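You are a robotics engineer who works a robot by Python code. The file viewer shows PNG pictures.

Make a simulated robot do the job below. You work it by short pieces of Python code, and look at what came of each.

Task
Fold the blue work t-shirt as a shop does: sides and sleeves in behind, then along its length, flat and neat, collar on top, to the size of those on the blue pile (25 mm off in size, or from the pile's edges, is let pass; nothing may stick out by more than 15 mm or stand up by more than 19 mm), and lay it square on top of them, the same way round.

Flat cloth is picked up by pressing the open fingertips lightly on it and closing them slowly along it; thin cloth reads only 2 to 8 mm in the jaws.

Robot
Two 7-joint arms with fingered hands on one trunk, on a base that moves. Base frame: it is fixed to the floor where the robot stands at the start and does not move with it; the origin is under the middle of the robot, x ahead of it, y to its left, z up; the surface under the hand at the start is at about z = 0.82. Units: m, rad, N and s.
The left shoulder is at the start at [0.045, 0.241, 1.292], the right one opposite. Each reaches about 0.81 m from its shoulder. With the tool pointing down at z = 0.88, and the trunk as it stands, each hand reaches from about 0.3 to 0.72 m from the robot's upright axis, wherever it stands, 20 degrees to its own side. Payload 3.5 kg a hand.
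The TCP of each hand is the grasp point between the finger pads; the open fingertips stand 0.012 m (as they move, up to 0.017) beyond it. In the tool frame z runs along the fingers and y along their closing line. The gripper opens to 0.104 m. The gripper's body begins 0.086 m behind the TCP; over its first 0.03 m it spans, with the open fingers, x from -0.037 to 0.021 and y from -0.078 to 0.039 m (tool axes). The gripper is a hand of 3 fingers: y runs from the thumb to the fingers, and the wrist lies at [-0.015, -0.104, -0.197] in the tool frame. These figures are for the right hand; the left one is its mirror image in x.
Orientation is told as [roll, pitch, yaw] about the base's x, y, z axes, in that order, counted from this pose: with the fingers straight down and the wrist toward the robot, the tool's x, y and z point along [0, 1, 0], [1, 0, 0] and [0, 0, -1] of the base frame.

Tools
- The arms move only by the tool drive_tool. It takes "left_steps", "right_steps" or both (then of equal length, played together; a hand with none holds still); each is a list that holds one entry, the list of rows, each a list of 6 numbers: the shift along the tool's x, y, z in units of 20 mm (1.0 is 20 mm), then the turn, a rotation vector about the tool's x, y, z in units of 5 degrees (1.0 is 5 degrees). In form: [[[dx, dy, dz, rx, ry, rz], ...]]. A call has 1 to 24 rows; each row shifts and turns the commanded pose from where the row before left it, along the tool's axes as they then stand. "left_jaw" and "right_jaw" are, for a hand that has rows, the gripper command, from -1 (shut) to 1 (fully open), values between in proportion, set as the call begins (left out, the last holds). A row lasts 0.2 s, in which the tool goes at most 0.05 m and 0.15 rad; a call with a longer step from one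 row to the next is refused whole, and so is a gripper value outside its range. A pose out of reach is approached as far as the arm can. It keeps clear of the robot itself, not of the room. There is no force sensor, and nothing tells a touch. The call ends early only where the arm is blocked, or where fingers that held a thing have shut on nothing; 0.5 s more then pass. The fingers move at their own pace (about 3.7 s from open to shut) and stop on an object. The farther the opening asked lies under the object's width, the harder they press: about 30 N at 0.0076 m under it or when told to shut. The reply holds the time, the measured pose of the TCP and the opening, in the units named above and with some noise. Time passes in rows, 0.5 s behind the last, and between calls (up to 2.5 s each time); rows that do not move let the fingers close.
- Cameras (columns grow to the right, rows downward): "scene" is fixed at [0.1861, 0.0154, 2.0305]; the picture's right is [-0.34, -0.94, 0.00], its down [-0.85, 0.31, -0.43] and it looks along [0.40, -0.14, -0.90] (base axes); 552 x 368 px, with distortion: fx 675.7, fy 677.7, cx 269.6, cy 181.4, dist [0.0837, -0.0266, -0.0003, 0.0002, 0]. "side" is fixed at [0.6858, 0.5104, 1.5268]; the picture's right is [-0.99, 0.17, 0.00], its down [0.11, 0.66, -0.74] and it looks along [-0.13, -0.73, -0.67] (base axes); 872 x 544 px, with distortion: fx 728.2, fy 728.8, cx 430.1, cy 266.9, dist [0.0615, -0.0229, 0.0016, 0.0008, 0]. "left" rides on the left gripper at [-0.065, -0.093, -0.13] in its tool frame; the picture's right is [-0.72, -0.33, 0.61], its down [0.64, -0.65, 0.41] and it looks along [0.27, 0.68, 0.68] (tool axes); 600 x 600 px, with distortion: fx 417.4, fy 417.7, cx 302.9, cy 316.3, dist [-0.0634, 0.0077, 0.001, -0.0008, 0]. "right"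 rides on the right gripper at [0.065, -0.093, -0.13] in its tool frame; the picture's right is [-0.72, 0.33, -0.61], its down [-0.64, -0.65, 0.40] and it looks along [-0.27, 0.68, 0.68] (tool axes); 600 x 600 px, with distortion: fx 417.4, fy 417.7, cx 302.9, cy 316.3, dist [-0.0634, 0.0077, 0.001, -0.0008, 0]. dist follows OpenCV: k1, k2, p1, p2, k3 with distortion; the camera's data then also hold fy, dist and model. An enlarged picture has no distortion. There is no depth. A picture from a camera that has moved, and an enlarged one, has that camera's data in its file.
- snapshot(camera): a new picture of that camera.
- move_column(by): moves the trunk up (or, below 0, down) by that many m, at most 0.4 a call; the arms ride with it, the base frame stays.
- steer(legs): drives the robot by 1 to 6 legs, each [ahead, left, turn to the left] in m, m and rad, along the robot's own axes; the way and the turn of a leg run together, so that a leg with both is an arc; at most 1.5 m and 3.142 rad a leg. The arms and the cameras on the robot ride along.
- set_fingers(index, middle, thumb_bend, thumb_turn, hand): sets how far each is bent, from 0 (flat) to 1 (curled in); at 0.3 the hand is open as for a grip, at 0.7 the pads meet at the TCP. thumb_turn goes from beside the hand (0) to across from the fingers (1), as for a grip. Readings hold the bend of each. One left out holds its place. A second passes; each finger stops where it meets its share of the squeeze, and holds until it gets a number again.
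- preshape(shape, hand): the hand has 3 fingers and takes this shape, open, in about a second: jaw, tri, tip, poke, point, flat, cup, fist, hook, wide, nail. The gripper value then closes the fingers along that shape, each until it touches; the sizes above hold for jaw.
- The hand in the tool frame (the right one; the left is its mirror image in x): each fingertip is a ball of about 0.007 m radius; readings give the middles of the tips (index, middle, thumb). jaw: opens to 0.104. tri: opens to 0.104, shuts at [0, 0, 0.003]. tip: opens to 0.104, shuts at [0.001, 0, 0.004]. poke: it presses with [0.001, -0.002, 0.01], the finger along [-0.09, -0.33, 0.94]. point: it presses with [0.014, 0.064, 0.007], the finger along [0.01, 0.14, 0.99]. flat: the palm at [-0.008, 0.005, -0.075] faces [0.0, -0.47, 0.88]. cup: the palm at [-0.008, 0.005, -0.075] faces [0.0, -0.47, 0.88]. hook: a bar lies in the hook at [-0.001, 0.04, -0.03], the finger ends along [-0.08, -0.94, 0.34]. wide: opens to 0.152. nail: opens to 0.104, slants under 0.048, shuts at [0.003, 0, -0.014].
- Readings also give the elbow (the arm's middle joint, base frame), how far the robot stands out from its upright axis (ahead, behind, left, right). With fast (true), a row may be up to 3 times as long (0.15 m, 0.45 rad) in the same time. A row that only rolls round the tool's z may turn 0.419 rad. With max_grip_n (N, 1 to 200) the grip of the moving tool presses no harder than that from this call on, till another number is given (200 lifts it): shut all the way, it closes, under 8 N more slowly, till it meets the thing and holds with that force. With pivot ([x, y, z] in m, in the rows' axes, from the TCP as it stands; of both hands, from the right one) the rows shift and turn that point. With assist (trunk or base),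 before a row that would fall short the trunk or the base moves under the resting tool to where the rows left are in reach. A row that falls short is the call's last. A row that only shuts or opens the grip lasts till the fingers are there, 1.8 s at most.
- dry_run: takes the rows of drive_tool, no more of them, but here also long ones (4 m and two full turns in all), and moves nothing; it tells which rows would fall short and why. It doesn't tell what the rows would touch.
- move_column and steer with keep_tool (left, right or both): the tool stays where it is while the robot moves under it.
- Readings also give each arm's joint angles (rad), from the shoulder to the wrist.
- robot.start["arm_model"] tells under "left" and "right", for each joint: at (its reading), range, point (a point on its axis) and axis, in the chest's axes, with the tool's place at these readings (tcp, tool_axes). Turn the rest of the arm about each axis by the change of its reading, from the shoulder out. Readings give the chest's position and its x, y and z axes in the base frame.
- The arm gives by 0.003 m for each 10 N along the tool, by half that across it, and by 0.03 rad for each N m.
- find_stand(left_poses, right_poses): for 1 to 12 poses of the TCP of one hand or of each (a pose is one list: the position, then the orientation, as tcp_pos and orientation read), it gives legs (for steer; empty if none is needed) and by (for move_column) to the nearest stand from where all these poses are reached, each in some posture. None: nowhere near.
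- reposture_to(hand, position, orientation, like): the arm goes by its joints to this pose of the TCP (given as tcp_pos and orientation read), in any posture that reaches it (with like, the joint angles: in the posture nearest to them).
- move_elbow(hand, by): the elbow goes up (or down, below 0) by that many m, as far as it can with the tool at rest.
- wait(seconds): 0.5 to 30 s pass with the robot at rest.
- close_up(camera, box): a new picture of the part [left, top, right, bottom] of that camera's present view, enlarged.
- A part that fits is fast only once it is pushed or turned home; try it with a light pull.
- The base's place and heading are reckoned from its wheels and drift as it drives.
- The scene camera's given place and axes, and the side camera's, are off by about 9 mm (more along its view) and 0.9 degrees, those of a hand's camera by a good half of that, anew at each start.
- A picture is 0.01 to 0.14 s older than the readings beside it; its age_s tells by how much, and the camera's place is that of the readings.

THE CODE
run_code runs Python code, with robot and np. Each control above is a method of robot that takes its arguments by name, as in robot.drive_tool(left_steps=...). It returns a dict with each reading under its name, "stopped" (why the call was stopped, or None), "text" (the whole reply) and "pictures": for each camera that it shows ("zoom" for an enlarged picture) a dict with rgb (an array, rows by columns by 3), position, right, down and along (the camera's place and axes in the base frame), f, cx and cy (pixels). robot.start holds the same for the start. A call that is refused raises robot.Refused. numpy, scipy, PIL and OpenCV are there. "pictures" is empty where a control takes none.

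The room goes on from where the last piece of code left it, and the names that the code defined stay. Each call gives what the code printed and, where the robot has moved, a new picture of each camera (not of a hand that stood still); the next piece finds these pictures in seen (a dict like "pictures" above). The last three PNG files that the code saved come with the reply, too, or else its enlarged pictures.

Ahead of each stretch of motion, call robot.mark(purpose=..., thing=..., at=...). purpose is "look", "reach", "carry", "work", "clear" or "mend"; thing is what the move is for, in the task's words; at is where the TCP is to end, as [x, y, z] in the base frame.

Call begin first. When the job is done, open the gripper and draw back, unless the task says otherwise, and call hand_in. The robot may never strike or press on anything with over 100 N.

Request:
begin()

```text
The code runs in /workdir/runs/start0.
time: 0.0
left_tcp_pos: [0.4473, 0.156, 1.0357]
left_orientation: [0.0, 0.002, 0.002]
left_gripper_width: 0.1036
left_shape: jaw
left_bend: [0.3, 0.3, 0.3, 0.97]
left_fingertips: [[-0.0063, 0.0577, 0.0033], [0.0113, 0.0582, 0.0035], [0.0003, -0.0595, 0.0018]]
left_joint angles: [0.899, 0.681, -0.942, 2.211, 0.545, -1.714, 1.098]
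left_elbow: [0.24, 0.412, 1.136]
right_tcp_pos: [0.4117, -0.2103, 1.0456]
right_orientation: [-0.002, 0.002, 0.0]
right_gripper_width: 0.1036
right_shape: jaw
right_bend: [0.3, 0.3, 0.3, 0.97]
right_fingertips: [[0.0057, 0.0575, 0.0023], [-0.0111, 0.059, 0.0041], [0.0004, -0.0593, 0.002]]
right_joint angles: [0.581, 0.724, -0.548, 2.388, 0.529, -1.805, 0.88]
right_elbow: [0.1819, -0.429, 1.098]
trunk travel left (down, up): [-0.387, 0.367]
robot x, y, heading: [0.002, 0.0004, -0.0]
stands out: [0.52, 0.24, 0.49, 0.5]
chest position: [0.0246, 0.0, 1.2931]
chest axes: [[0.9977, 0.0, -0.0683], [0.0, 1.0, 0.0], [0.0683, 0.0, 0.9977]]
at 0 s; pictures: scene, right, left, side
```

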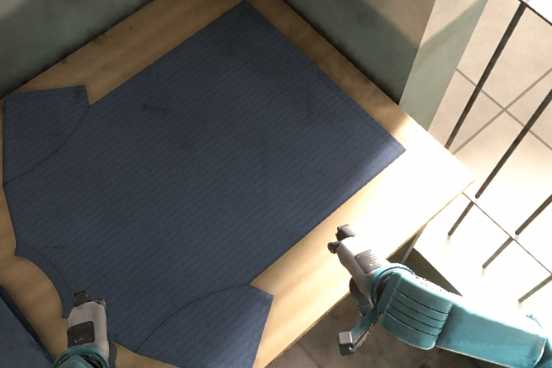

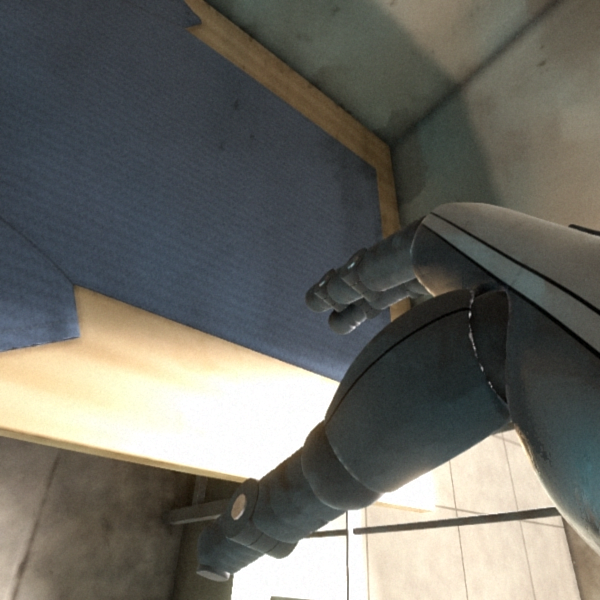

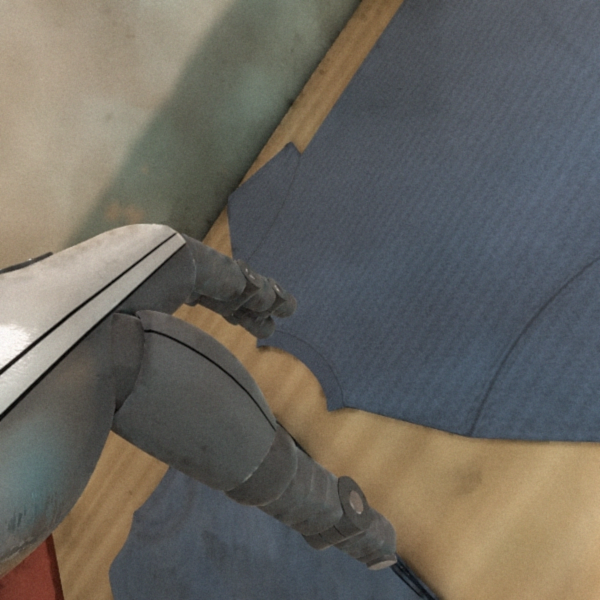

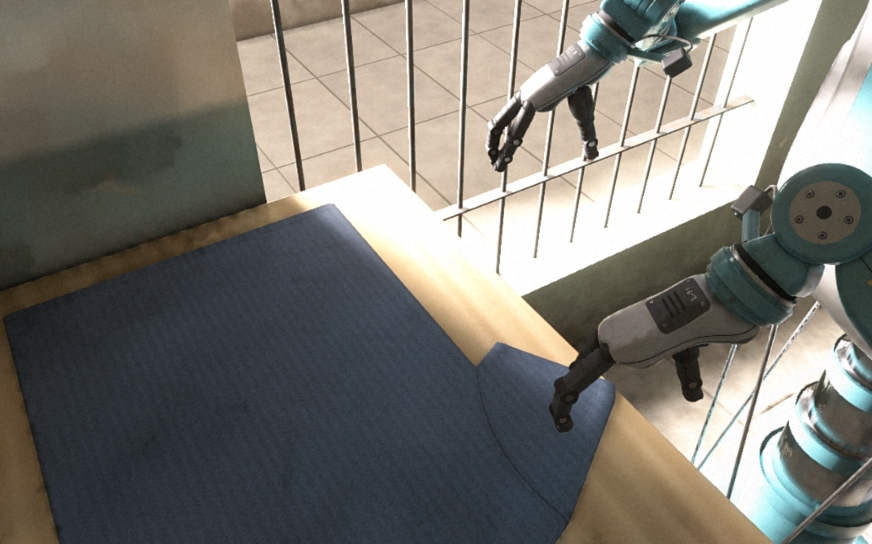

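```python
import numpy as np, cv2, os
from PIL import Image
print(robot.start.keys())
for k,v in robot.start['pictures'].items():
    print(k, {a:(b if a!='rgb' else b.shape) for a,b in v.items()})
print(robot.start['arm_model'])
print(os.getcwd(), os.listdir('.'))
```

```text
dict_keys(['stopped', 'text', 'time', 'left_tcp_pos', 'left_orientation', 'left_gripper_width', 'left_shape', 'left_bend', 'left_fingertips', 'left_joint angles', 'left_elbow', 'right_tcp_pos', 'right_orientation', 'right_gripper_width', 'right_shape', 'right_bend', 'right_fingertips', 'right_joint angles', 'right_elbow', 'trunk travel left (down, up)', 'robot x, y, heading', 'stands out', 'chest position', 'chest axes', 'pictures', 'arm_model'])
scene {'position': array([0.1861, 0.0154, 2.0305]), 'right': array([-0.34  , -0.9404,  0.    ]), 'down': array([-0.8507,  0.3075, -0.4264]), 'along': array([ 0.401 , -0.145 , -0.9045]), 'f': 675.7, 'cx': 269.6, 'cy': 181.4, 'fy': 677.7, 'dist': array([ 0.0837, -0.0266, -0.0003,  0.0002,  0.    ]), 'model': 'radial', 'age_s': 0.115, 'rgb': (368, 552, 3)}
right {'position': array([ 0.3184, -0.1452,  1.1749]), 'right': array([ 0.3268, -0.72  ,  0.6122]), 'down': array([-0.6531, -0.6402, -0.4043]), 'along': array([ 0.6831, -0.2677, -0.6795]), 'f': 417.4, 'cx': 302.9, 'cy': 316.3, 'fy': 417.7, 'dist': array([-0.0634,  0.0077,  0.001 , -0.0008,  0.    ]), 'model': 'radial', 'age_s': 0.038, 'rgb': (600, 600, 3)}
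left {'position': array([0.3541, 0.0914, 1.1661]), 'right': array([-0.3241, -0.7194, -0.6144]), 'down': array([-0.6551,  0.6392, -0.403 ]), 'along': array([ 0.6826,  0.2718, -0.6783]), 'f': 417.4, 'cx': 302.9, 'cy': 316.3, 'fy': 417.7, 'dist': array([-0.0634,  0.0077,  0.001 , -0.0008,  0.    ]), 'model': 'radial', 'age_s': 0.028, 'rgb': (600, 600, 3)}
side {'position': array([0.6858, 0.5104, 1.5268]), 'right': array([-0.9853,  0.1707,  0.    ]), 'down': array([ 0.1143,  0.66  , -0.7425]), 'along': array([-0.1267, -0.7316, -0.6698]), 'f': 728.2, 'cx': 430.1, 'cy': 266.9, 'fy': 728.8, 'dist': array([ 0.0615, -0.0229,  0.0016,  0.0008,  0.    ]), 'model': 'radial', 'age_s': 0.115, 'rgb': (544, 872, 3)}
{'left': {'at': [0.8985, 0.68085, -0.94283, 2.21203, 0.54367, -1.71461, 1.09851], 'range': [[-1.15192, 2.96706], [-0.40143, 2.56563], [-2.56563, 2.56563], [0.03491, 2.51327], [-2.86234, 2.86234], [-2.00713, 2.00713], [-3.00197, 3.00197]], 'point': [[0.02, 0.1735, 0.0], [0.02, 0.2405, 0.0], [0.075, 0.2975, -0.0438], [0.2253, 0.4123, -0.1419], [0.2746, 0.3376, -0.1146], [0.3218, 0.1709, -0.0382], [0.3578, 0.171, -0.0798]], 'axis': [[0.0, -1.0, 0.0], [0.6228, 0.0, 0.7824], [-0.6079, -0.6295, 0.4839], [-0.2147, -0.4565, -0.8634], [-0.249, 0.8804, -0.4035], [-0.6723, -0.4571, -0.5823], [-0.6543, -0.0012, 0.7563]], 'slides': [False, False, False, False, False, False, False], 'tcp': [0.4393, 0.156, -0.228], 'tool_axes': [[-0.0026, 1.0, -0.0006], [0.9977, 0.0026, 0.0674], [0.0674, -0.0005, -0.9977]]}, 'right': {'at': [0.58137, 0.72379, -0.54768, 2.38726, 0.52971, -1.80467, 0.87947], 'range': [[-1.15192, 2.96706], [-0.40143, 2.56563], [-2.56563, 2.56563], [0.03491, 2.51327], [-2.86234, 2.86234], [-2.00713, 2.00713], [-3.00197, 3.00197]], 'point': [[0.02, -0.1735, 0.0], [0.02, -0.2405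, 0.0], [0.0572, -0.3004, -0.0567], [0.1701, -0.429, -0.1837], [0.2254, -0.3671, -0.1405], [0.2857, -0.2252, -0.0307], [0.3216, -0.2252, -0.0723]], 'axis': [[0.0, -1.0, 0.0], [-0.8357, 0.0, -0.5492], [0.4115, -0.6622, -0.6262], [0.1246, -0.6397, 0.7584], [0.3183, 0.7498, 0.5801], [0.5824, -0.6375, 0.5044], [0.6539, -0.0013, -0.7566]], 'slides': [False, False, False, False, False, False, False], 'tcp': [0.4031, -0.2103, -0.2205], 'tool_axes': [[0.0009, 1.0, -0.001], [0.9978, -0.0008, 0.0669], [0.0669, -0.001, -0.9978]]}}
/workdir/runs/start0 ['now.json', '.link', '.new', '.mark', '.shown', 'printed.txt', 'pics']
at 0 s; pictures: none, as the robot has not moved
```

```python
def Kof(c):
    return np.array([[c['f'],0,c['cx']],[0,c.get('fy',c['f']) or c['f'],c['cy']],[0,0,1.]])
def Dof(c):
    d=c.get('dist',None)
    return np.zeros(5) if d is None else np.array(d,float)
def Rof(c): return np.array([c['right'],c['down'],c['along']],float)
def proj(c,P):
    P=np.atleast_2d(np.array(P,float))
    Q=(P-np.array(c['position']))@Rof(c).T
    x=Q[:,0]/Q[:,2]; y=Q[:,1]/Q[:,2]
    k1,k2,p1,p2,k3=Dof(c); r2=x*x+y*y
    s=1+k1*r2+k2*r2**2+k3*r2**3
    xd=x*s+2*p1*x*y+p2*(r2+2*x*x); yd=y*s+p1*(r2+2*y*y)+2*p2*x*y
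    K=Kof(c)
    uv=np.stack([K[0,0]*xd+K[0,2],K[1,1]*yd+K[1,2]],1)
    uv[(Q[:,2]<=0.01)|(r2>2.5)]=-1e4
    return uv
def ray(c,uv):
    uv=np.array(uv,float).reshape(-1,1,2)
    n=cv2.undistortPointsIter(uv,Kof(c),Dof(c),None,None,(3,50,1e-9)).reshape(-1,2)
    d=np.c_[n,np.ones(len(n))]@Rof(c)
    return d/np.linalg.norm(d,axis=1,keepdims=True)
def hit(c,uv,z=0.82):
    d=ray(c,uv); p=np.array(c['position'])
    return p+d*((z-p[2])/d[:,2])[:,None]
def ortho(c,z=0.82,xr=(0.1,1.2),yr=(-0.6,0.9),res=0.0015,grid=True,gain=1.0,step=0.1):
    xs=np.arange(xr[1],xr[0],-res); ys=np.arange(yr[1],yr[0],-res)
    X,Y=np.meshgrid(xs,ys,indexing='ij')
    uv=proj(c,np.c_[X.ravel(),Y.ravel(),np.full(X.size,z)]).astype(np.float32)
    im=cv2.remap(np.ascontiguousarray(c['rgb']),uv[:,0].reshape(X.shape),uv[:,1].reshape(X.shape),cv2.INTER_CUBIC)
    if gain!=1: im=(255*(im/255.)**(1/gain)).astype(np.uint8)
    if grid:
        ov=im.copy()
        for x in np.arange(np.ceil(xr[0]/step)*step,xr[1],step):
            r=int(round((xr[1]-x)/res)); cv2.line(ov,(0,r),(im.shape[1],r),(255,255,0),1); cv2.putText(im,'%.2f'%x,(2,r-2),0,0.4,(255,255,0),1);cv2.putText(ov,'%.2f'%x,(2,r-2),0,0.4,(255,255,0),1)
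        for y in np.arange(np.ceil(yr[0]/step)*step,yr[1],step):
            q=int(round((yr[1]-y)/res)); cv2.line(ov,(q,0),(q,im.shape[0]),(255,255,0),1); cv2.putText(im,'%.2f'%y,(q+2,12),0,0.4,(255,255,0),1);cv2.putText(ov,'%.2f'%y,(q+2,12),0,0.4,(255,255,0),1)
        im=cv2.addWeighted(im,0.7,ov,0.3,0)
    return im
def save(im,n): Image.fromarray(im).save(n)
P0=robot.start['pictures']
save(ortho(P0['scene'],gain=1.4),'o_scene.png');save(ortho(P0['side'],gain=1.4),'o_side.png');save(ortho(P0['left'],gain=1.4),'o_left.png')
```

```text
at 0 s; pictures: o_scene.png, o_side.png, o_left.png
```

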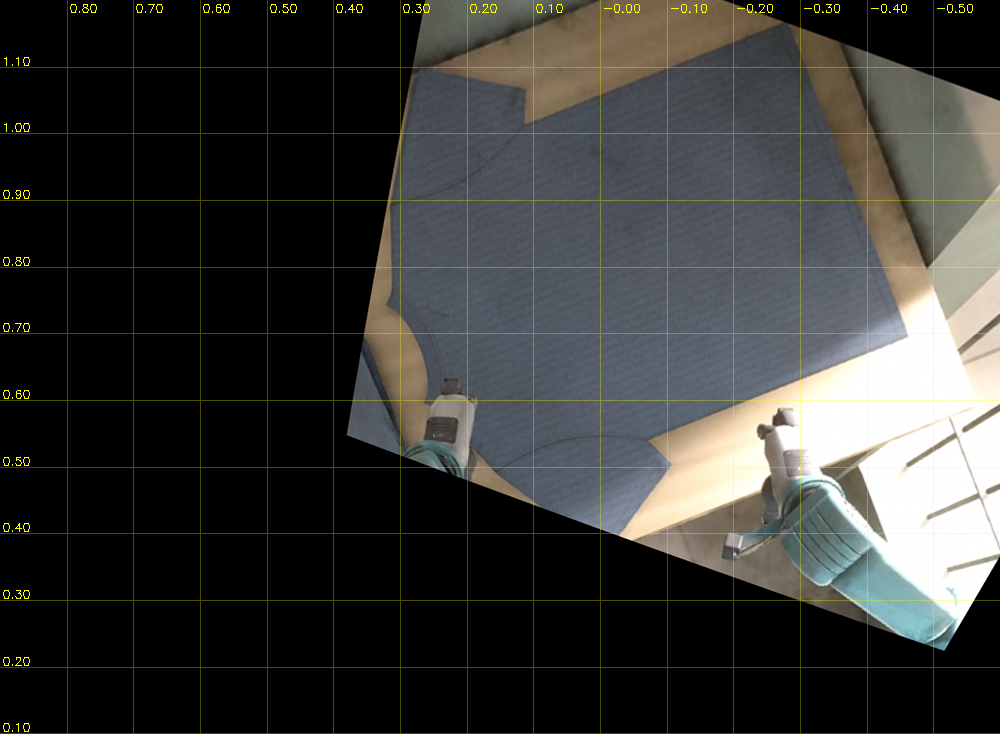

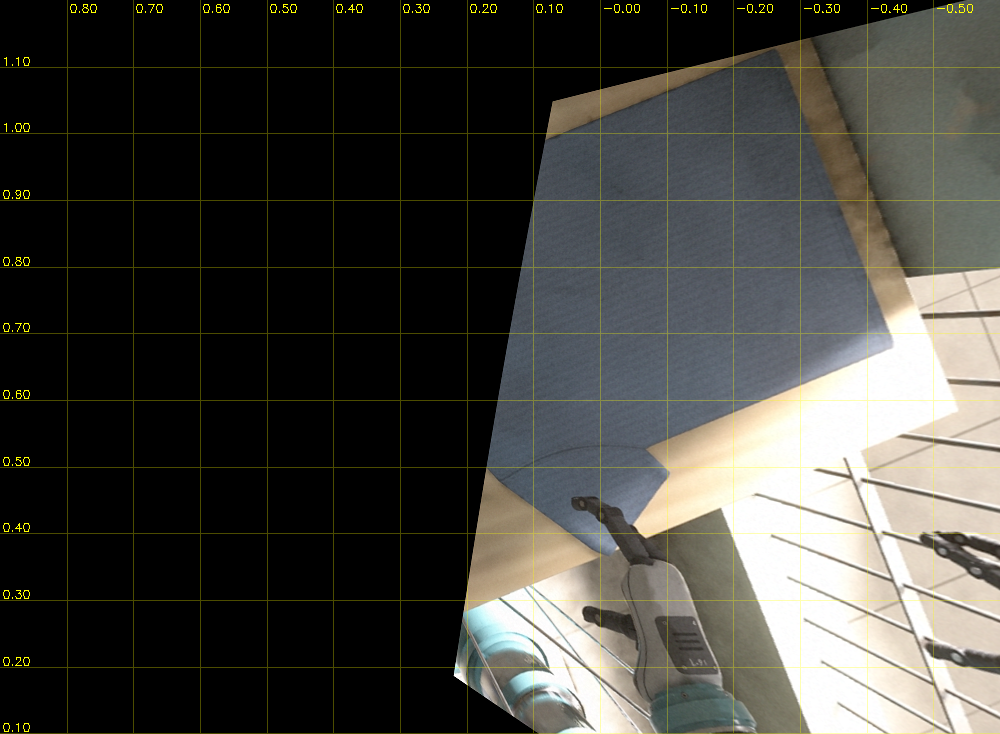

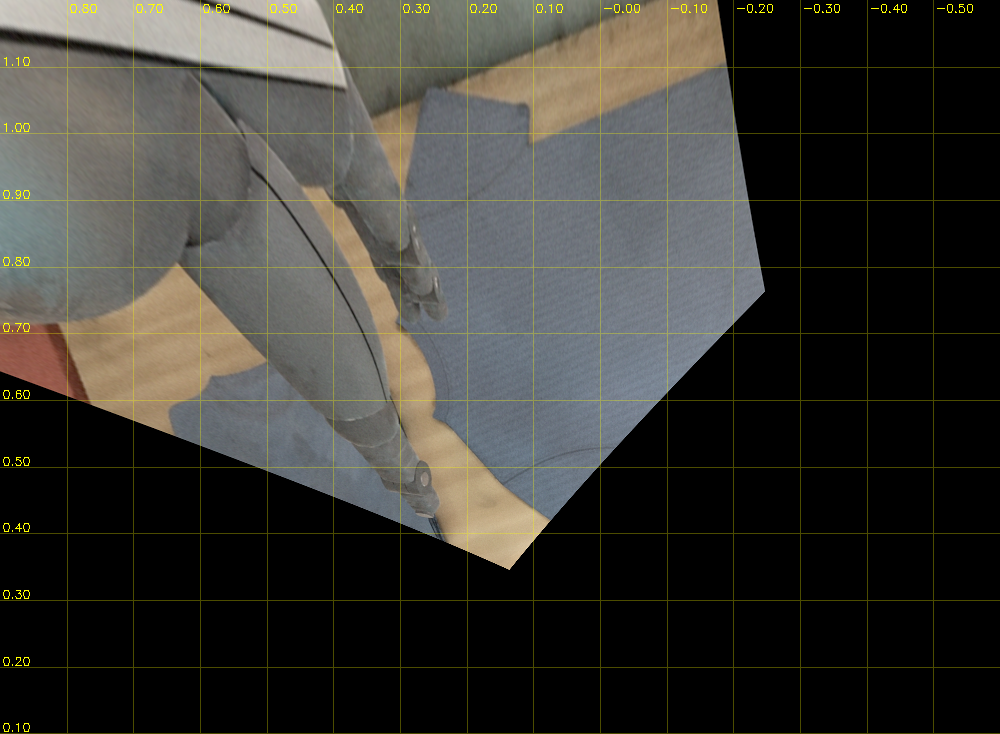

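```python
a=robot.close_up(camera='left',box=[80,400,480,600])
print(a['pictures'].keys(), {k:v for k,v in a['pictures']['zoom'].items() if k!='rgb'}, a['pictures']['zoom']['rgb'].shape)
b=robot.close_up(camera='left',box=[220,280,400,440])
c=robot.close_up(camera='scene',box=[0,200,170,368])
```

```text
dict_keys(['zoom']) {'position': array([0.3541, 0.0914, 1.1661]), 'right': array([-0.3241, -0.7194, -0.6144]), 'down': array([-0.6551,  0.6392, -0.403 ]), 'along': array([ 0.6826,  0.2718, -0.6783]), 'f': 599.5, 'cx': 334.6, 'cy': 108.7, 'age_s': 0.028} (600, 600, 3)
at 0 s; pictures: 002_zoom.png, 003_zoom.png, 004_zoom.png
```

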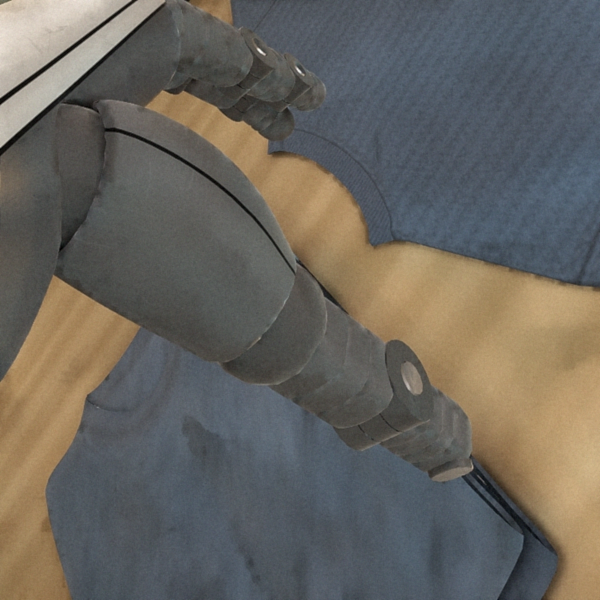

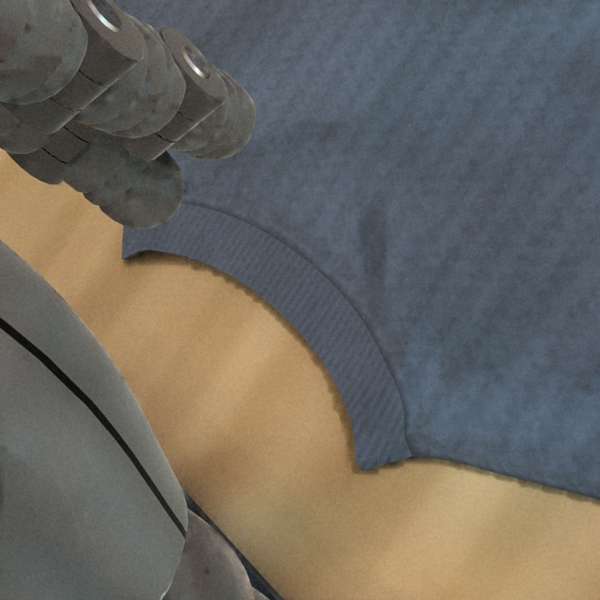

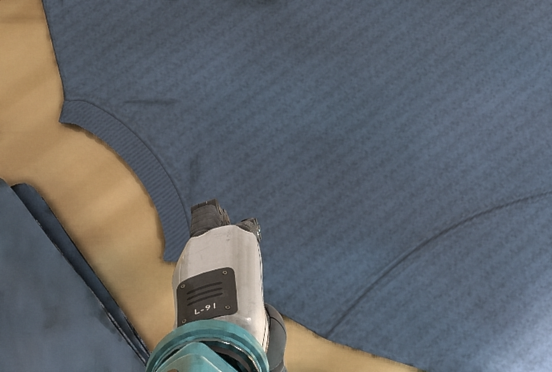

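```python
Z1=a['pictures']['zoom']
save(ortho(Z1,z=0.85,xr=(0.2,0.9),yr=(0.0,0.9),res=0.001,gain=1.4),'o_z1.png')
save(ortho(P0['right'],gain=1.4,yr=(-0.8,0.7),xr=(0.2,1.35)),'o_right.png')
```

```text
at 0 s; pictures: o_z1.png, o_right.png
```

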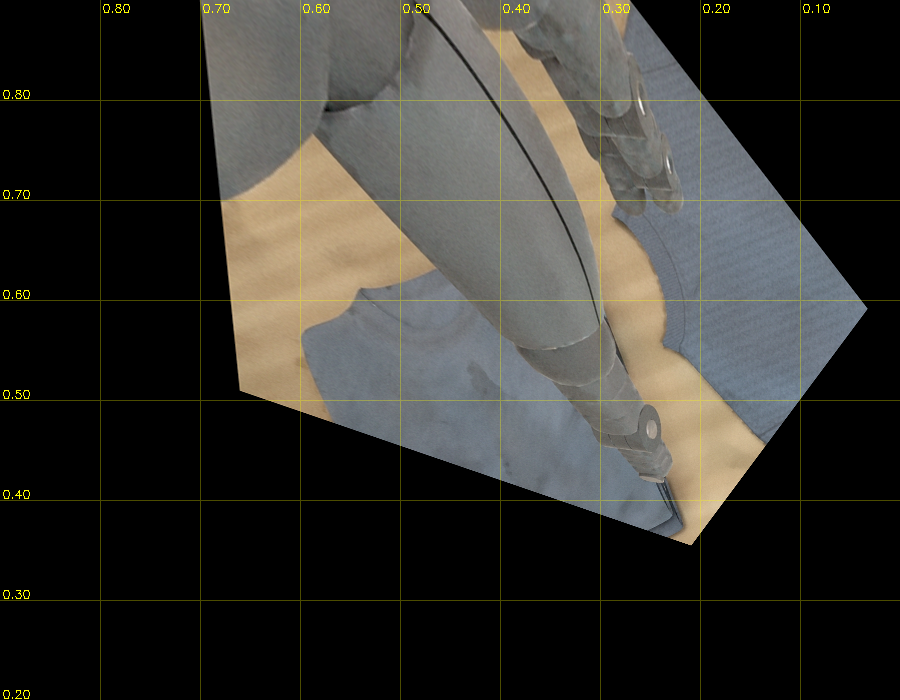

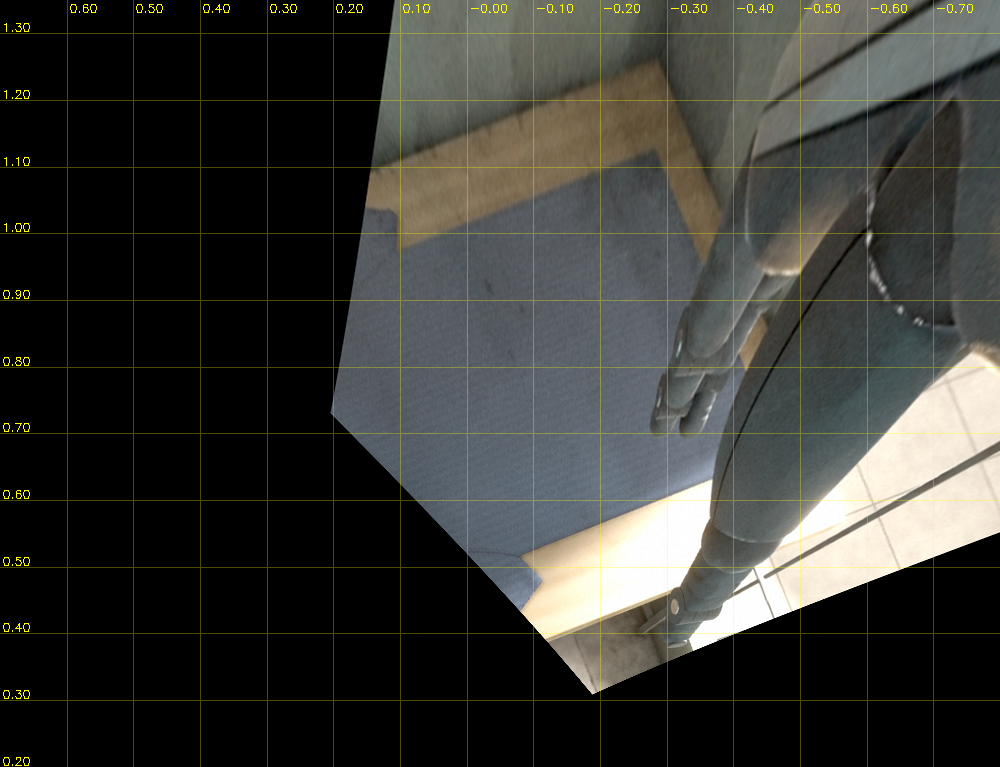

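```python
def crops(c,pts,half=24,s=6,name='crop.png',cols=4,gain=1.3):
    im=c['rgb']; tiles=[]
    for lab,(u,v) in pts.items():
        M=np.array([[s,0,-(u-half)*s],[0,s,-(v-half)*s]],float)
        t=cv2.warpAffine(np.ascontiguousarray(im),M,(2*half*s,2*half*s),flags=cv2.INTER_CUBIC)
        t=(255*(t/255.)**(1/gain)).astype(np.uint8)
        m=half*s
        for d in (-1,1):
            cv2.line(t,(m+d*6,m),(m+d*25,m),(255,0,0),1);cv2.line(t,(m,m+d*6),(m,m+d*25),(255,0,0),1)
        cv2.putText(t,'%s %.1f %.1f'%(lab,u,v),(3,14),0,0.45,(0,255,0),1)
        cv2.rectangle(t,(0,0),(t.shape[1]-1,t.shape[0]-1),(0,0,0),1)
        tiles.append(t)
    while len(tiles)%cols: tiles.append(np.zeros_like(tiles[0]))
    save(np.vstack([np.hstack(tiles[i:i+cols]) for i in range(0,len(tiles),cols)]),name)
obs={'scene':{'hemF':(245,0),'hemN':(405.5,150),'pitF':(89,105),'slF_in':(85,85.5),'slF_out':(6,94),'pitN':(250,284.5),'slN_in':(273,295),'colF':(15,254),'tabNR':(475,180),'shF':(4,184),'shN':(139,353)},
'side':{'hemF':(3,318),'hemN':(333,203.5),'pitN':(477,366),'slN_in':(497,342),'slN_out':(616,384),'tabNR':(386,164.5),'shN':(567,523)},
'left':{'pitF':(301,154),'slF_in':(291,142),'slF_out':(229,195),'colF':(258,346),'colN':(329,411),'shN':(470,436)},
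'right':{'hemF':(375,169),'pitF':(186,28),'pitN':(74,285),'slN_in':(80,337),'tabFR':(389,146),'tabNR':(436,511)}}
crops(P0['scene'],obs['scene'],half=20,name='c1.png');crops(P0['side'],obs['side'],half=20,name='c2.png')
crops(P0['left'],obs['left'],half=20,name='c3.png',cols=6);crops(P0['right'],obs['right'],half=20,name='c4.png',cols=6)
save(np.vstack([np.array(Image.open('c3.png')),np.array(Image.open('c4.png'))]),'c5.png'); os.remove('c3.png'); os.remove('c4.png')
```

```text
at 0 s; pictures: c1.png, c2.png, c5.png
```

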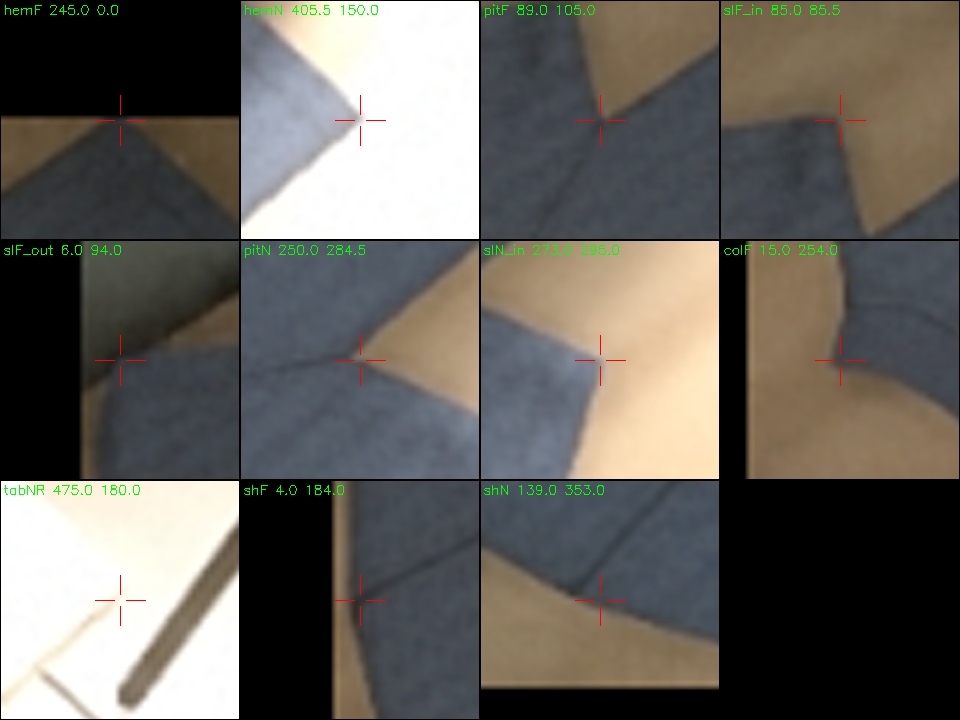

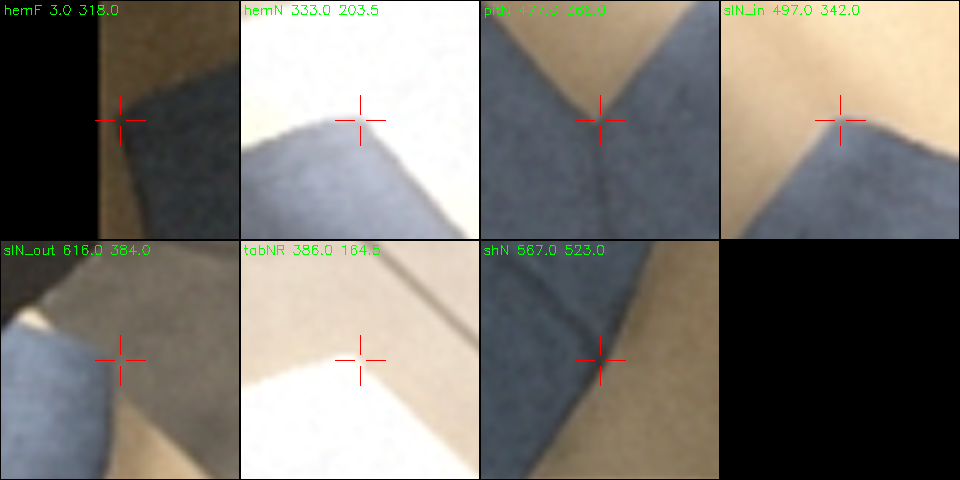

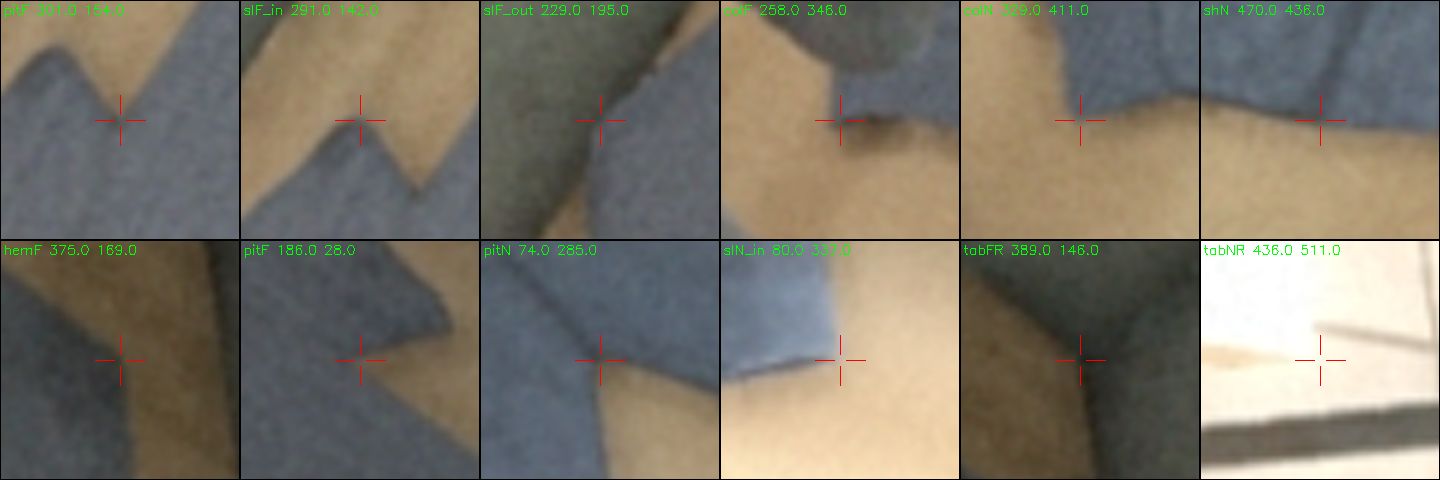

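```python
from scipy.spatial.transform import Rotation as Ro
R0=np.array([[0,1,0],[1,0,0],[0,0,-1.]]).T
def Rtool(o): return Ro.from_euler('xyz',o).as_matrix()@R0
def Rori(R): return Ro.from_matrix(R@R0.T).as_euler('xyz')
def tips(st,h):
    return np.array(st[h+'_tcp_pos'])+np.array(st[h+'_fingertips'])@Rtool(st[h+'_orientation']).T
S=robot.start
obs['scene'].update({'shN':(134.5,352),'colF':(13.7,254.5),'pitN':(248.5,284.5),'pitF':(89.5,104.7),'slF_in':(84.7,85),'slF_out':(5.5,93.5)})
obs['side'].update({'slN_out':(615,383),'hemN':(332.7,203),'tabNR':(385.5,163.7)})
obs['left'].update({'colF':(256.7,347),'colN':(327.5,411),'shN':(469.5,436.3),'slF_in':(290.5,141.3),'slF_out':(228,195)})
obs['right'].update({'pitF':(185,27.5),'pitN':(73,285),'slN_in':(79.3,336.5),'hemF':(375.5,168.5)}); obs['right'].pop('tabNR')
for cam in ('scene','side'):
    pts={}
    for h in ('left','right'):
        for n,p in zip('imt',tips(S,h)):
            pts[h[0]+n]=tuple(proj(P0[cam],p)[0])
    crops(P0[cam],pts,half=24,name='t_%s.png'%cam,cols=3)
```

```text
at 0 s; pictures: t_scene.png, t_side.png
```

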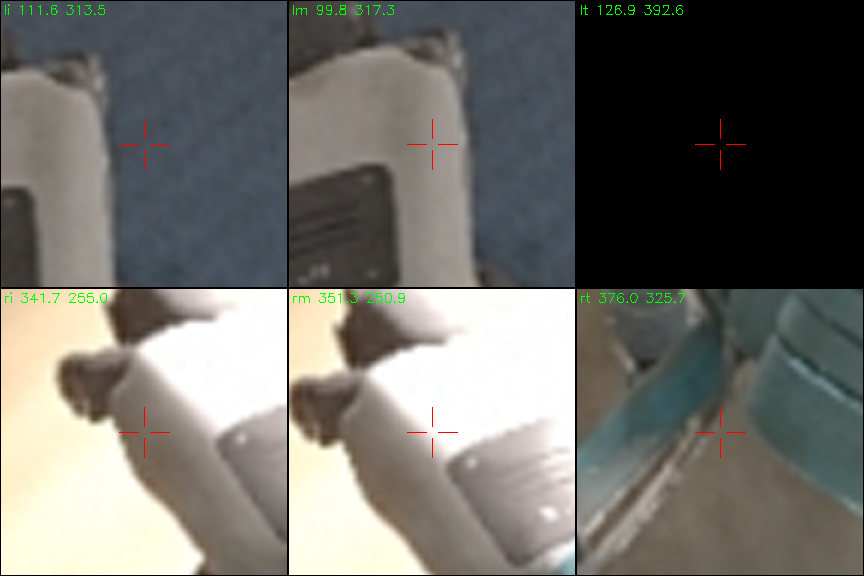

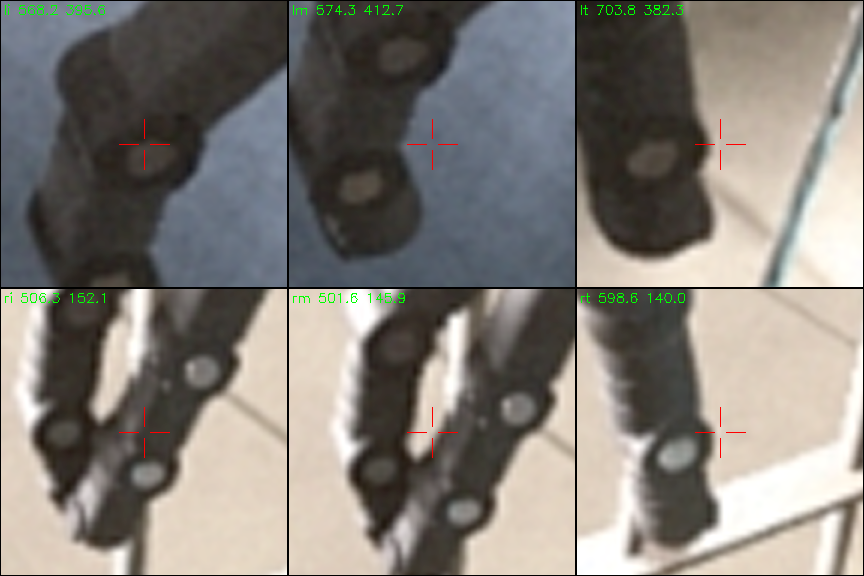

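```python
from scipy.optimize import least_squares
def corr(c,p,hand=False):
    # p: 3 shift (camera axes), 3 rotvec (camera axes)
    R=Rof(c); U,_,Vt=np.linalg.svd(R); R=U@Vt
    Rn=Ro.from_rotvec(p[3:]).as_matrix()@R
    d=dict(c); d['position']=np.array(c['position'])+p[:3]@R
    d['right'],d['down'],d['along']=Rn
    return d
cams=['scene','side','left','right']
tl,tr=tips(S,'left'),tips(S,'right')
known=[('side',tl[1],(563.6,424.5)),('side',tl[2],(692.5,392.5)),('side',tr[0],(499,166.4)),('side',tr[2],(591.9,153.8))]
names=sorted({n for c in obs for n in obs[c]})
x0=[np.zeros(24),[0.82]]
for n in names:
    c=[c for c in cams if n in obs[c]][0]; x0.append(hit(P0[c],obs[c][n])[0,:2])
x0=np.concatenate(x0)
def res(x):
    r=[];C={c:corr(P0[c],x[6*i:6*i+6]) for i,c in enumerate(cams)}
    for i,c in enumerate(cams):
        k=1 if i<2 else 0.55
        r+=list(x[6*i:6*i+3]/(k*np.array([.005,.005,.008])))+list(x[6*i+3:6*i+6]/(k*0.009))
        for n,uv in obs[c].items():
            j=names.index(n); z=x[24]+(0 if n.startswith('tab') else 0.002)
            r+=list((proj(C[c],[*x[25+2*j:27+2*j],z])[0]-uv)/0.9)
    for c,P,uv in known: r+=list((proj(C[c],P)[0]-uv)/2)
    r.append((x[24]-0.82)/0.006)
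    return np.array(r)
sol=least_squares(res,x0); x=sol.x
print('cost',sol.cost,'z',x[24]); CP={c:x[6*i:6*i+6] for i,c in enumerate(cams)}
for c in cams: print(c,np.round(CP[c],4))
PT={n:x[25+2*j:27+2*j] for j,n in enumerate(names)}
for n in names: print(n,np.round(PT[n],4),{c:np.round(proj(corr(P0[c],CP[c]),[*PT[n],x[24]+.002])[0]-obs[c][n],1) for c in cams if n in obs[c]})
cov=np.linalg.inv(sol.jac.T@sol.jac); print(np.sqrt(np.diag(cov))[24:29])
```

```text
cost 14.709556259137509 z 0.8217440626180441
scene [ 0.0022  0.003   0.0055  0.0111 -0.0097  0.0089]
side [ 0.0054 -0.0063 -0.0109 -0.009  -0.0016 -0.0052]
left [-0.0003 -0.0006 -0.0029  0.0006 -0.0018 -0.0022]
right [ 0.0019 -0.      0.0009 -0.0031 -0.0018  0.0005]
colF [0.7137 0.3053] {'scene': array([0.7, 0.2]), 'left': array([-0.7, -0.1])}
colN [0.5719 0.2502] {'left': array([-0., -0.])}
hemF [ 1.1295 -0.282 ] {'scene': array([0. , 0.1]), 'side': array([-0.1, -0.4]), 'right': array([-0.3, -0.3])}
hemN [ 0.6719 -0.4643] {'scene': array([0.1, 0.4]), 'side': array([-0.3, -0. ])}
pitF [0.9789 0.1048] {'scene': array([-0.5,  0.9]), 'left': array([-0.1, -0.8]), 'right': array([ 0.3, -0.1])}
pitN [ 0.5161 -0.0807] {'scene': array([0.4, 0. ]), 'side': array([0., 0.]), 'right': array([-0. , -0.2])}
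shF [0.8611 0.297 ] {'scene': array([0., 0.])}
shN [0.4707 0.1452] {'scene': array([-0.3, -0.6]), 'side': array([ 0.4, -0.1]), 'left': array([ 0.1, -0. ])}
slF_in [1.0306 0.1035] {'scene': array([-1.1, -0.1]), 'left': array([ 1.1, -0.2])}
slF_out [1.0622 0.2545] {'scene': array([ 0.7, -0.8]), 'left': array([-0.1,  1.1])}
slN_in [ 0.4819 -0.1152] {'scene': array([0.1, 0.7]), 'side': array([-0.6,  0.8]), 'right': array([0.2, 0.3])}
slN_out [ 0.353 -0.024] {'side': array([-0.,  0.])}
tabFR [ 1.271  -0.2882] {'right': array([ 0.7, -0.6])}
tabNR [ 0.5699 -0.566 ] {'scene': array([ 0.3, -1. ]), 'side': array([ 0.5, -0.8])}
[0.00251833 0.00274806 0.00244275 0.00214196 0.0022139 ]
at 0 s; pictures: none, as the robot has not moved
```

```python
TH=np.radians(21.65); ZT=0.821
RT=Ro.from_euler('z',TH).as_matrix()   # table->base
def T2B(p): p=np.array(p,float); return p@RT.T
def B2T(p): p=np.array(p,float); return p@RT
def fix(c,name):
    d=corr(c,CP[name]); 
    for k in ('position','right','down','along'): d[k]=B2T(d[k])
    return d   # camera in table frame
for n in names: print(n,np.round(B2T([*PT[n],0])[:2],4))
def mosaic(cs,**kw):
    out=None
    for c in cs:
        im=ortho(c,**{**kw,'grid':False})
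        if out is None: out=im
        else:
            m=(out.max(2)<4); m=cv2.dilate(m.astype(np.uint8),np.ones((5,5)))>0; m&=im.max(2)>4; out[m]=im[m]
    return out
save(ortho(fix(P0['scene'],'scene'),z=ZT+.002,xr=(0.2,1.2),yr=(-0.85,0.65),gain=1.4),'o1.png')
save(ortho(fix(P0['left'],'left'),z=ZT+.002,xr=(0.2,1.2),yr=(-0.85,0.65),gain=1.4),'o2.png')
save(ortho(fix(Z1,'left'),z=ZT+.03,xr=(0.3,0.9),yr=(-0.1,0.6),res=0.0008,gain=1.4,step=0.05),'o3.png')
```

```text
colF [0.776  0.0204]
colN [0.6239 0.0216]
hemF [ 0.9458 -0.6789]
hemN [ 0.4532 -0.6794]
pitF [ 0.9485 -0.2638]
pitN [ 0.4499 -0.2654]
shF [ 0.9099 -0.0416]
shN [ 0.4911 -0.0387]
slF_in [ 0.996  -0.2841]
slF_out [ 1.0812 -0.1553]
slN_in [ 0.4054 -0.2849]
slN_out [ 0.3193 -0.1525]
tabFR [ 1.075  -0.7368]
tabNR [ 0.3209 -0.7363]
at 0 s; pictures: o1.png, o2.png, o3.png
```

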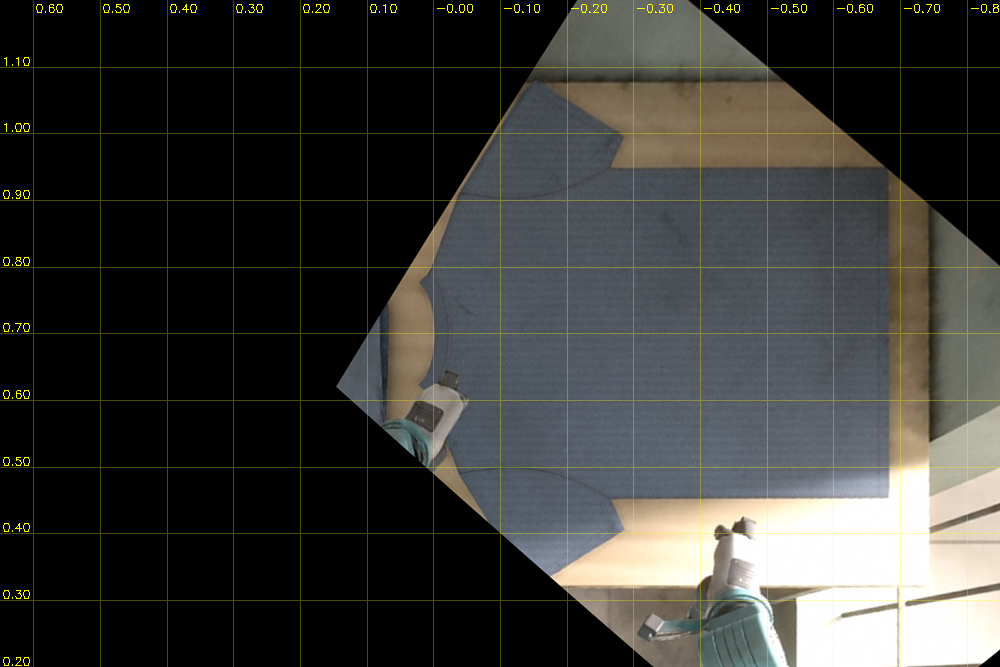

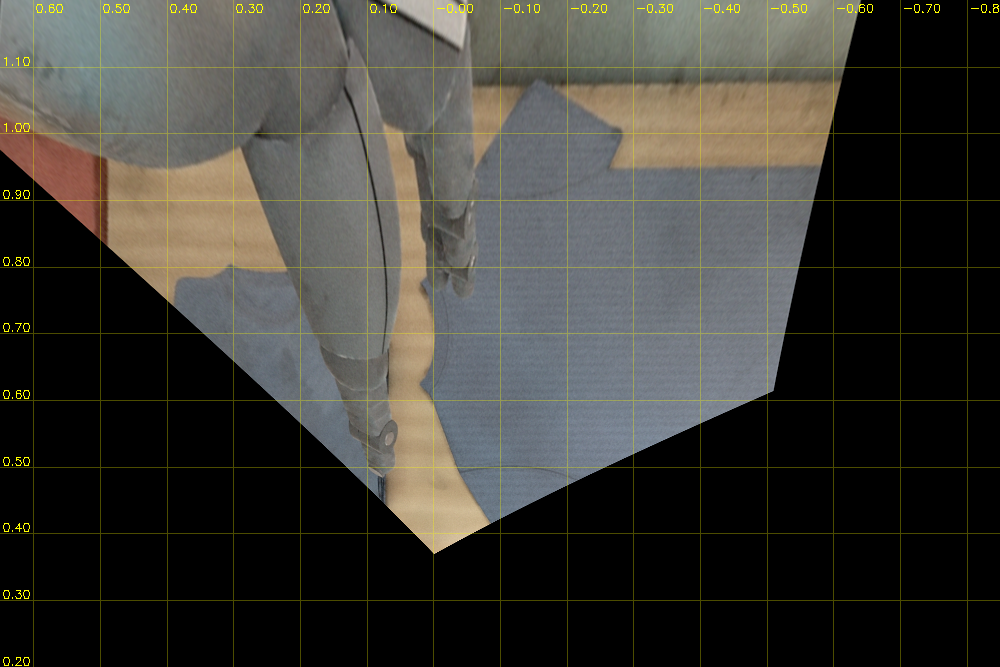

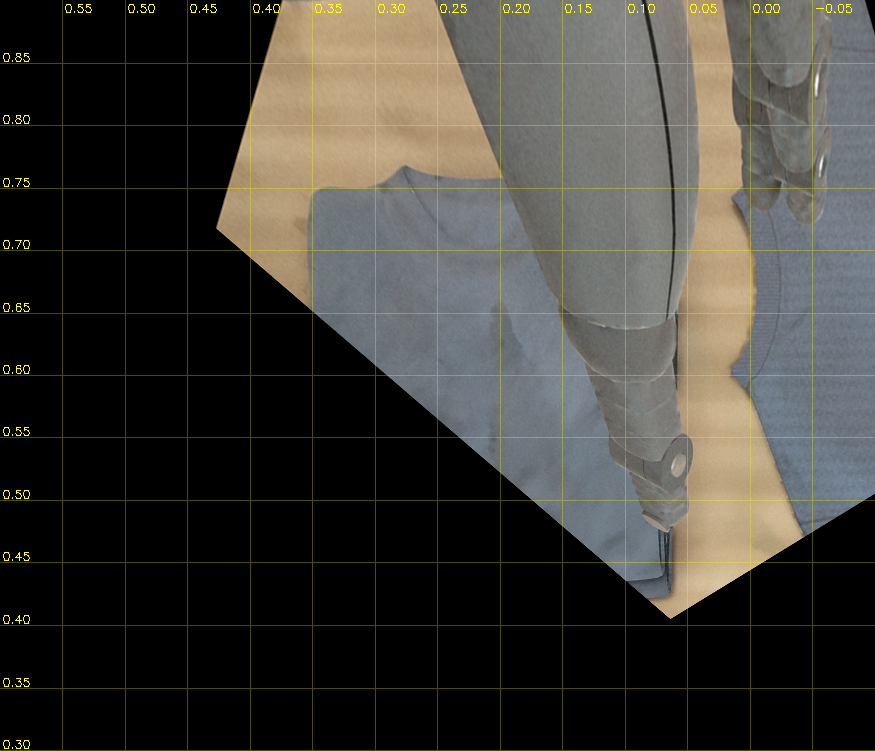

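```python
a=robot.close_up(camera='side',box=[560,250,872,544])
b=robot.close_up(camera='right',box=[0,340,330,600])
c=robot.close_up(camera='scene',box=[330,120,552,368])
Zs,Zr,Zc=[q['pictures']['zoom'] for q in (a,b,c)]
```

```text
at 0 s; pictures: 005_zoom.png, 006_zoom.png, 007_zoom.png
```

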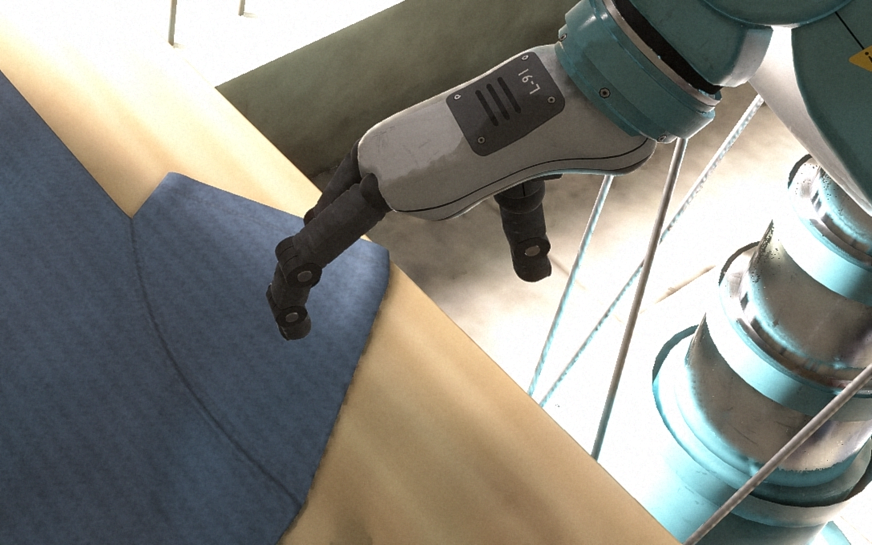

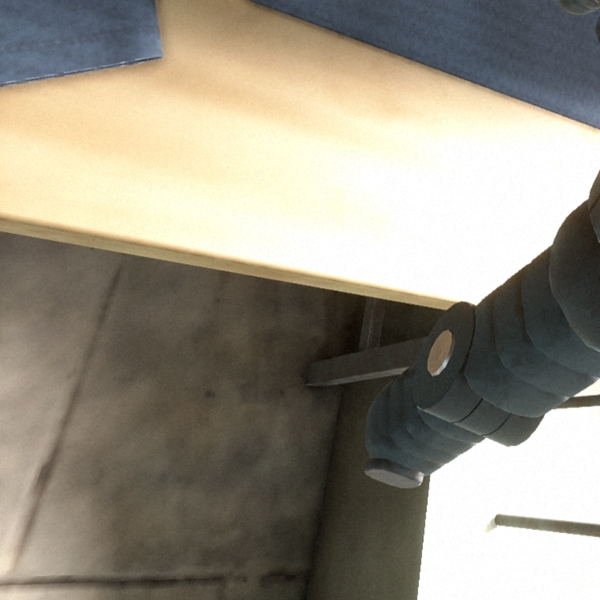

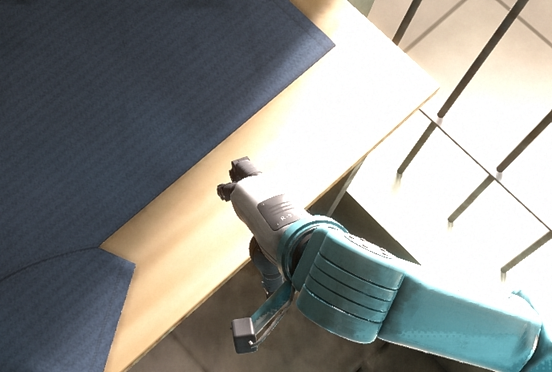

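```python
def pose(u,v,z,yaw=0,pitch=0,roll=0):
    p=T2B([u,v,z]); return [*map(float,p),float(np.radians(roll)),float(np.radians(pitch)),float(np.radians(yaw)+TH)]
for L,Rr in [([pose(1.01,-0.19,0.835)],[pose(0.93,-0.65,0.835)]),([pose(0.96,-0.19,0.835)],[pose(0.93,-0.65,0.835)]),
             ([pose(1.01,-0.19,0.835),pose(0.37,-0.19,0.835)],[pose(0.93,-0.65,0.835),pose(0.47,-0.65,0.835)]),
             ([pose(0.37,-0.19,0.835),pose(0.75,-0.19,0.835)],[pose(0.65,-0.65,0.835),pose(0.47,-0.65,0.835)])]:
    r=robot.find_stand(left_poses=L,right_poses=Rr); print(r if r is None else r.get('text',r))
# bars and parapet
cs,cd=fix(P0['scene'],'scene'),fix(P0['side'],'side')
def hitv(c,uv,v):
    d=ray(c,uv); p=np.array(c['position']); return p+d*((v-p[1])/d[:,1])[:,None]
print('parapet edge', hitv(cd,[(524,297),(745,198)],-0.745), hitv(cs,[(413,248),(470,293)],-0.745))
print('wall edge', hitv(cd,[(232,5),(264,200)],-0.745), hitv(cs,[(400,103),(432,5)],-0.745))
for z in (0.4,0.5,0.6):
    print(z,'bar feet',np.round(hit(cd,[(499,272),(536,257),(572,241),(609,226)],z),3).tolist(), np.round(hit(cs,[(449,234),(484,267),(520,301)],z),3).tolist())
```

```text
legs: None
by: None
legs: None
by: None
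legs: None
by: None
legs: [[0.3, -0.3, 0.0], [0.0, 0.0, 0.262]]
by: 0.0
parapet edge [[-0.04374056 -0.745       0.30339669]
 [-0.8245987  -0.745       0.29733115]] [[ 0.35416375 -0.745       0.32284491]
 [ 0.17571589 -0.745       0.37505461]]
wall edge [[ 0.53743776 -0.745       1.14596036]
 [ 0.54552856 -0.745       0.82461486]] [[ 0.53453667 -0.745       0.83175065]
 [ 0.54093269 -0.745       1.12986398]]
0.4 bar feet [[0.022, -0.767, 0.4], [-0.084, -0.764, 0.4], [-0.196, -0.765, 0.4], [-0.312, -0.762, 0.4]] [[0.312, -0.81, 0.4], [0.197, -0.811, 0.4], [0.084, -0.811, 0.4]]
0.5 bar feet [[0.093, -0.68, 0.5], [-0.004, -0.677, 0.5], [-0.106, -0.678, 0.5], [-0.212, -0.675, 0.5]] [[0.304, -0.764, 0.5], [0.196, -0.764, 0.5], [0.09, -0.764, 0.5]]
0.6 bar feet [[0.163, -0.592, 0.6], [0.075, -0.59, 0.6], [-0.017, -0.591, 0.6], [-0.113, -0.588, 0.6]] [[0.296, -0.717, 0.6], [0.195, -0.718, 0.6], [0.096, -0.718, 0.6]]
at 0 s; pictures: scene, side
```

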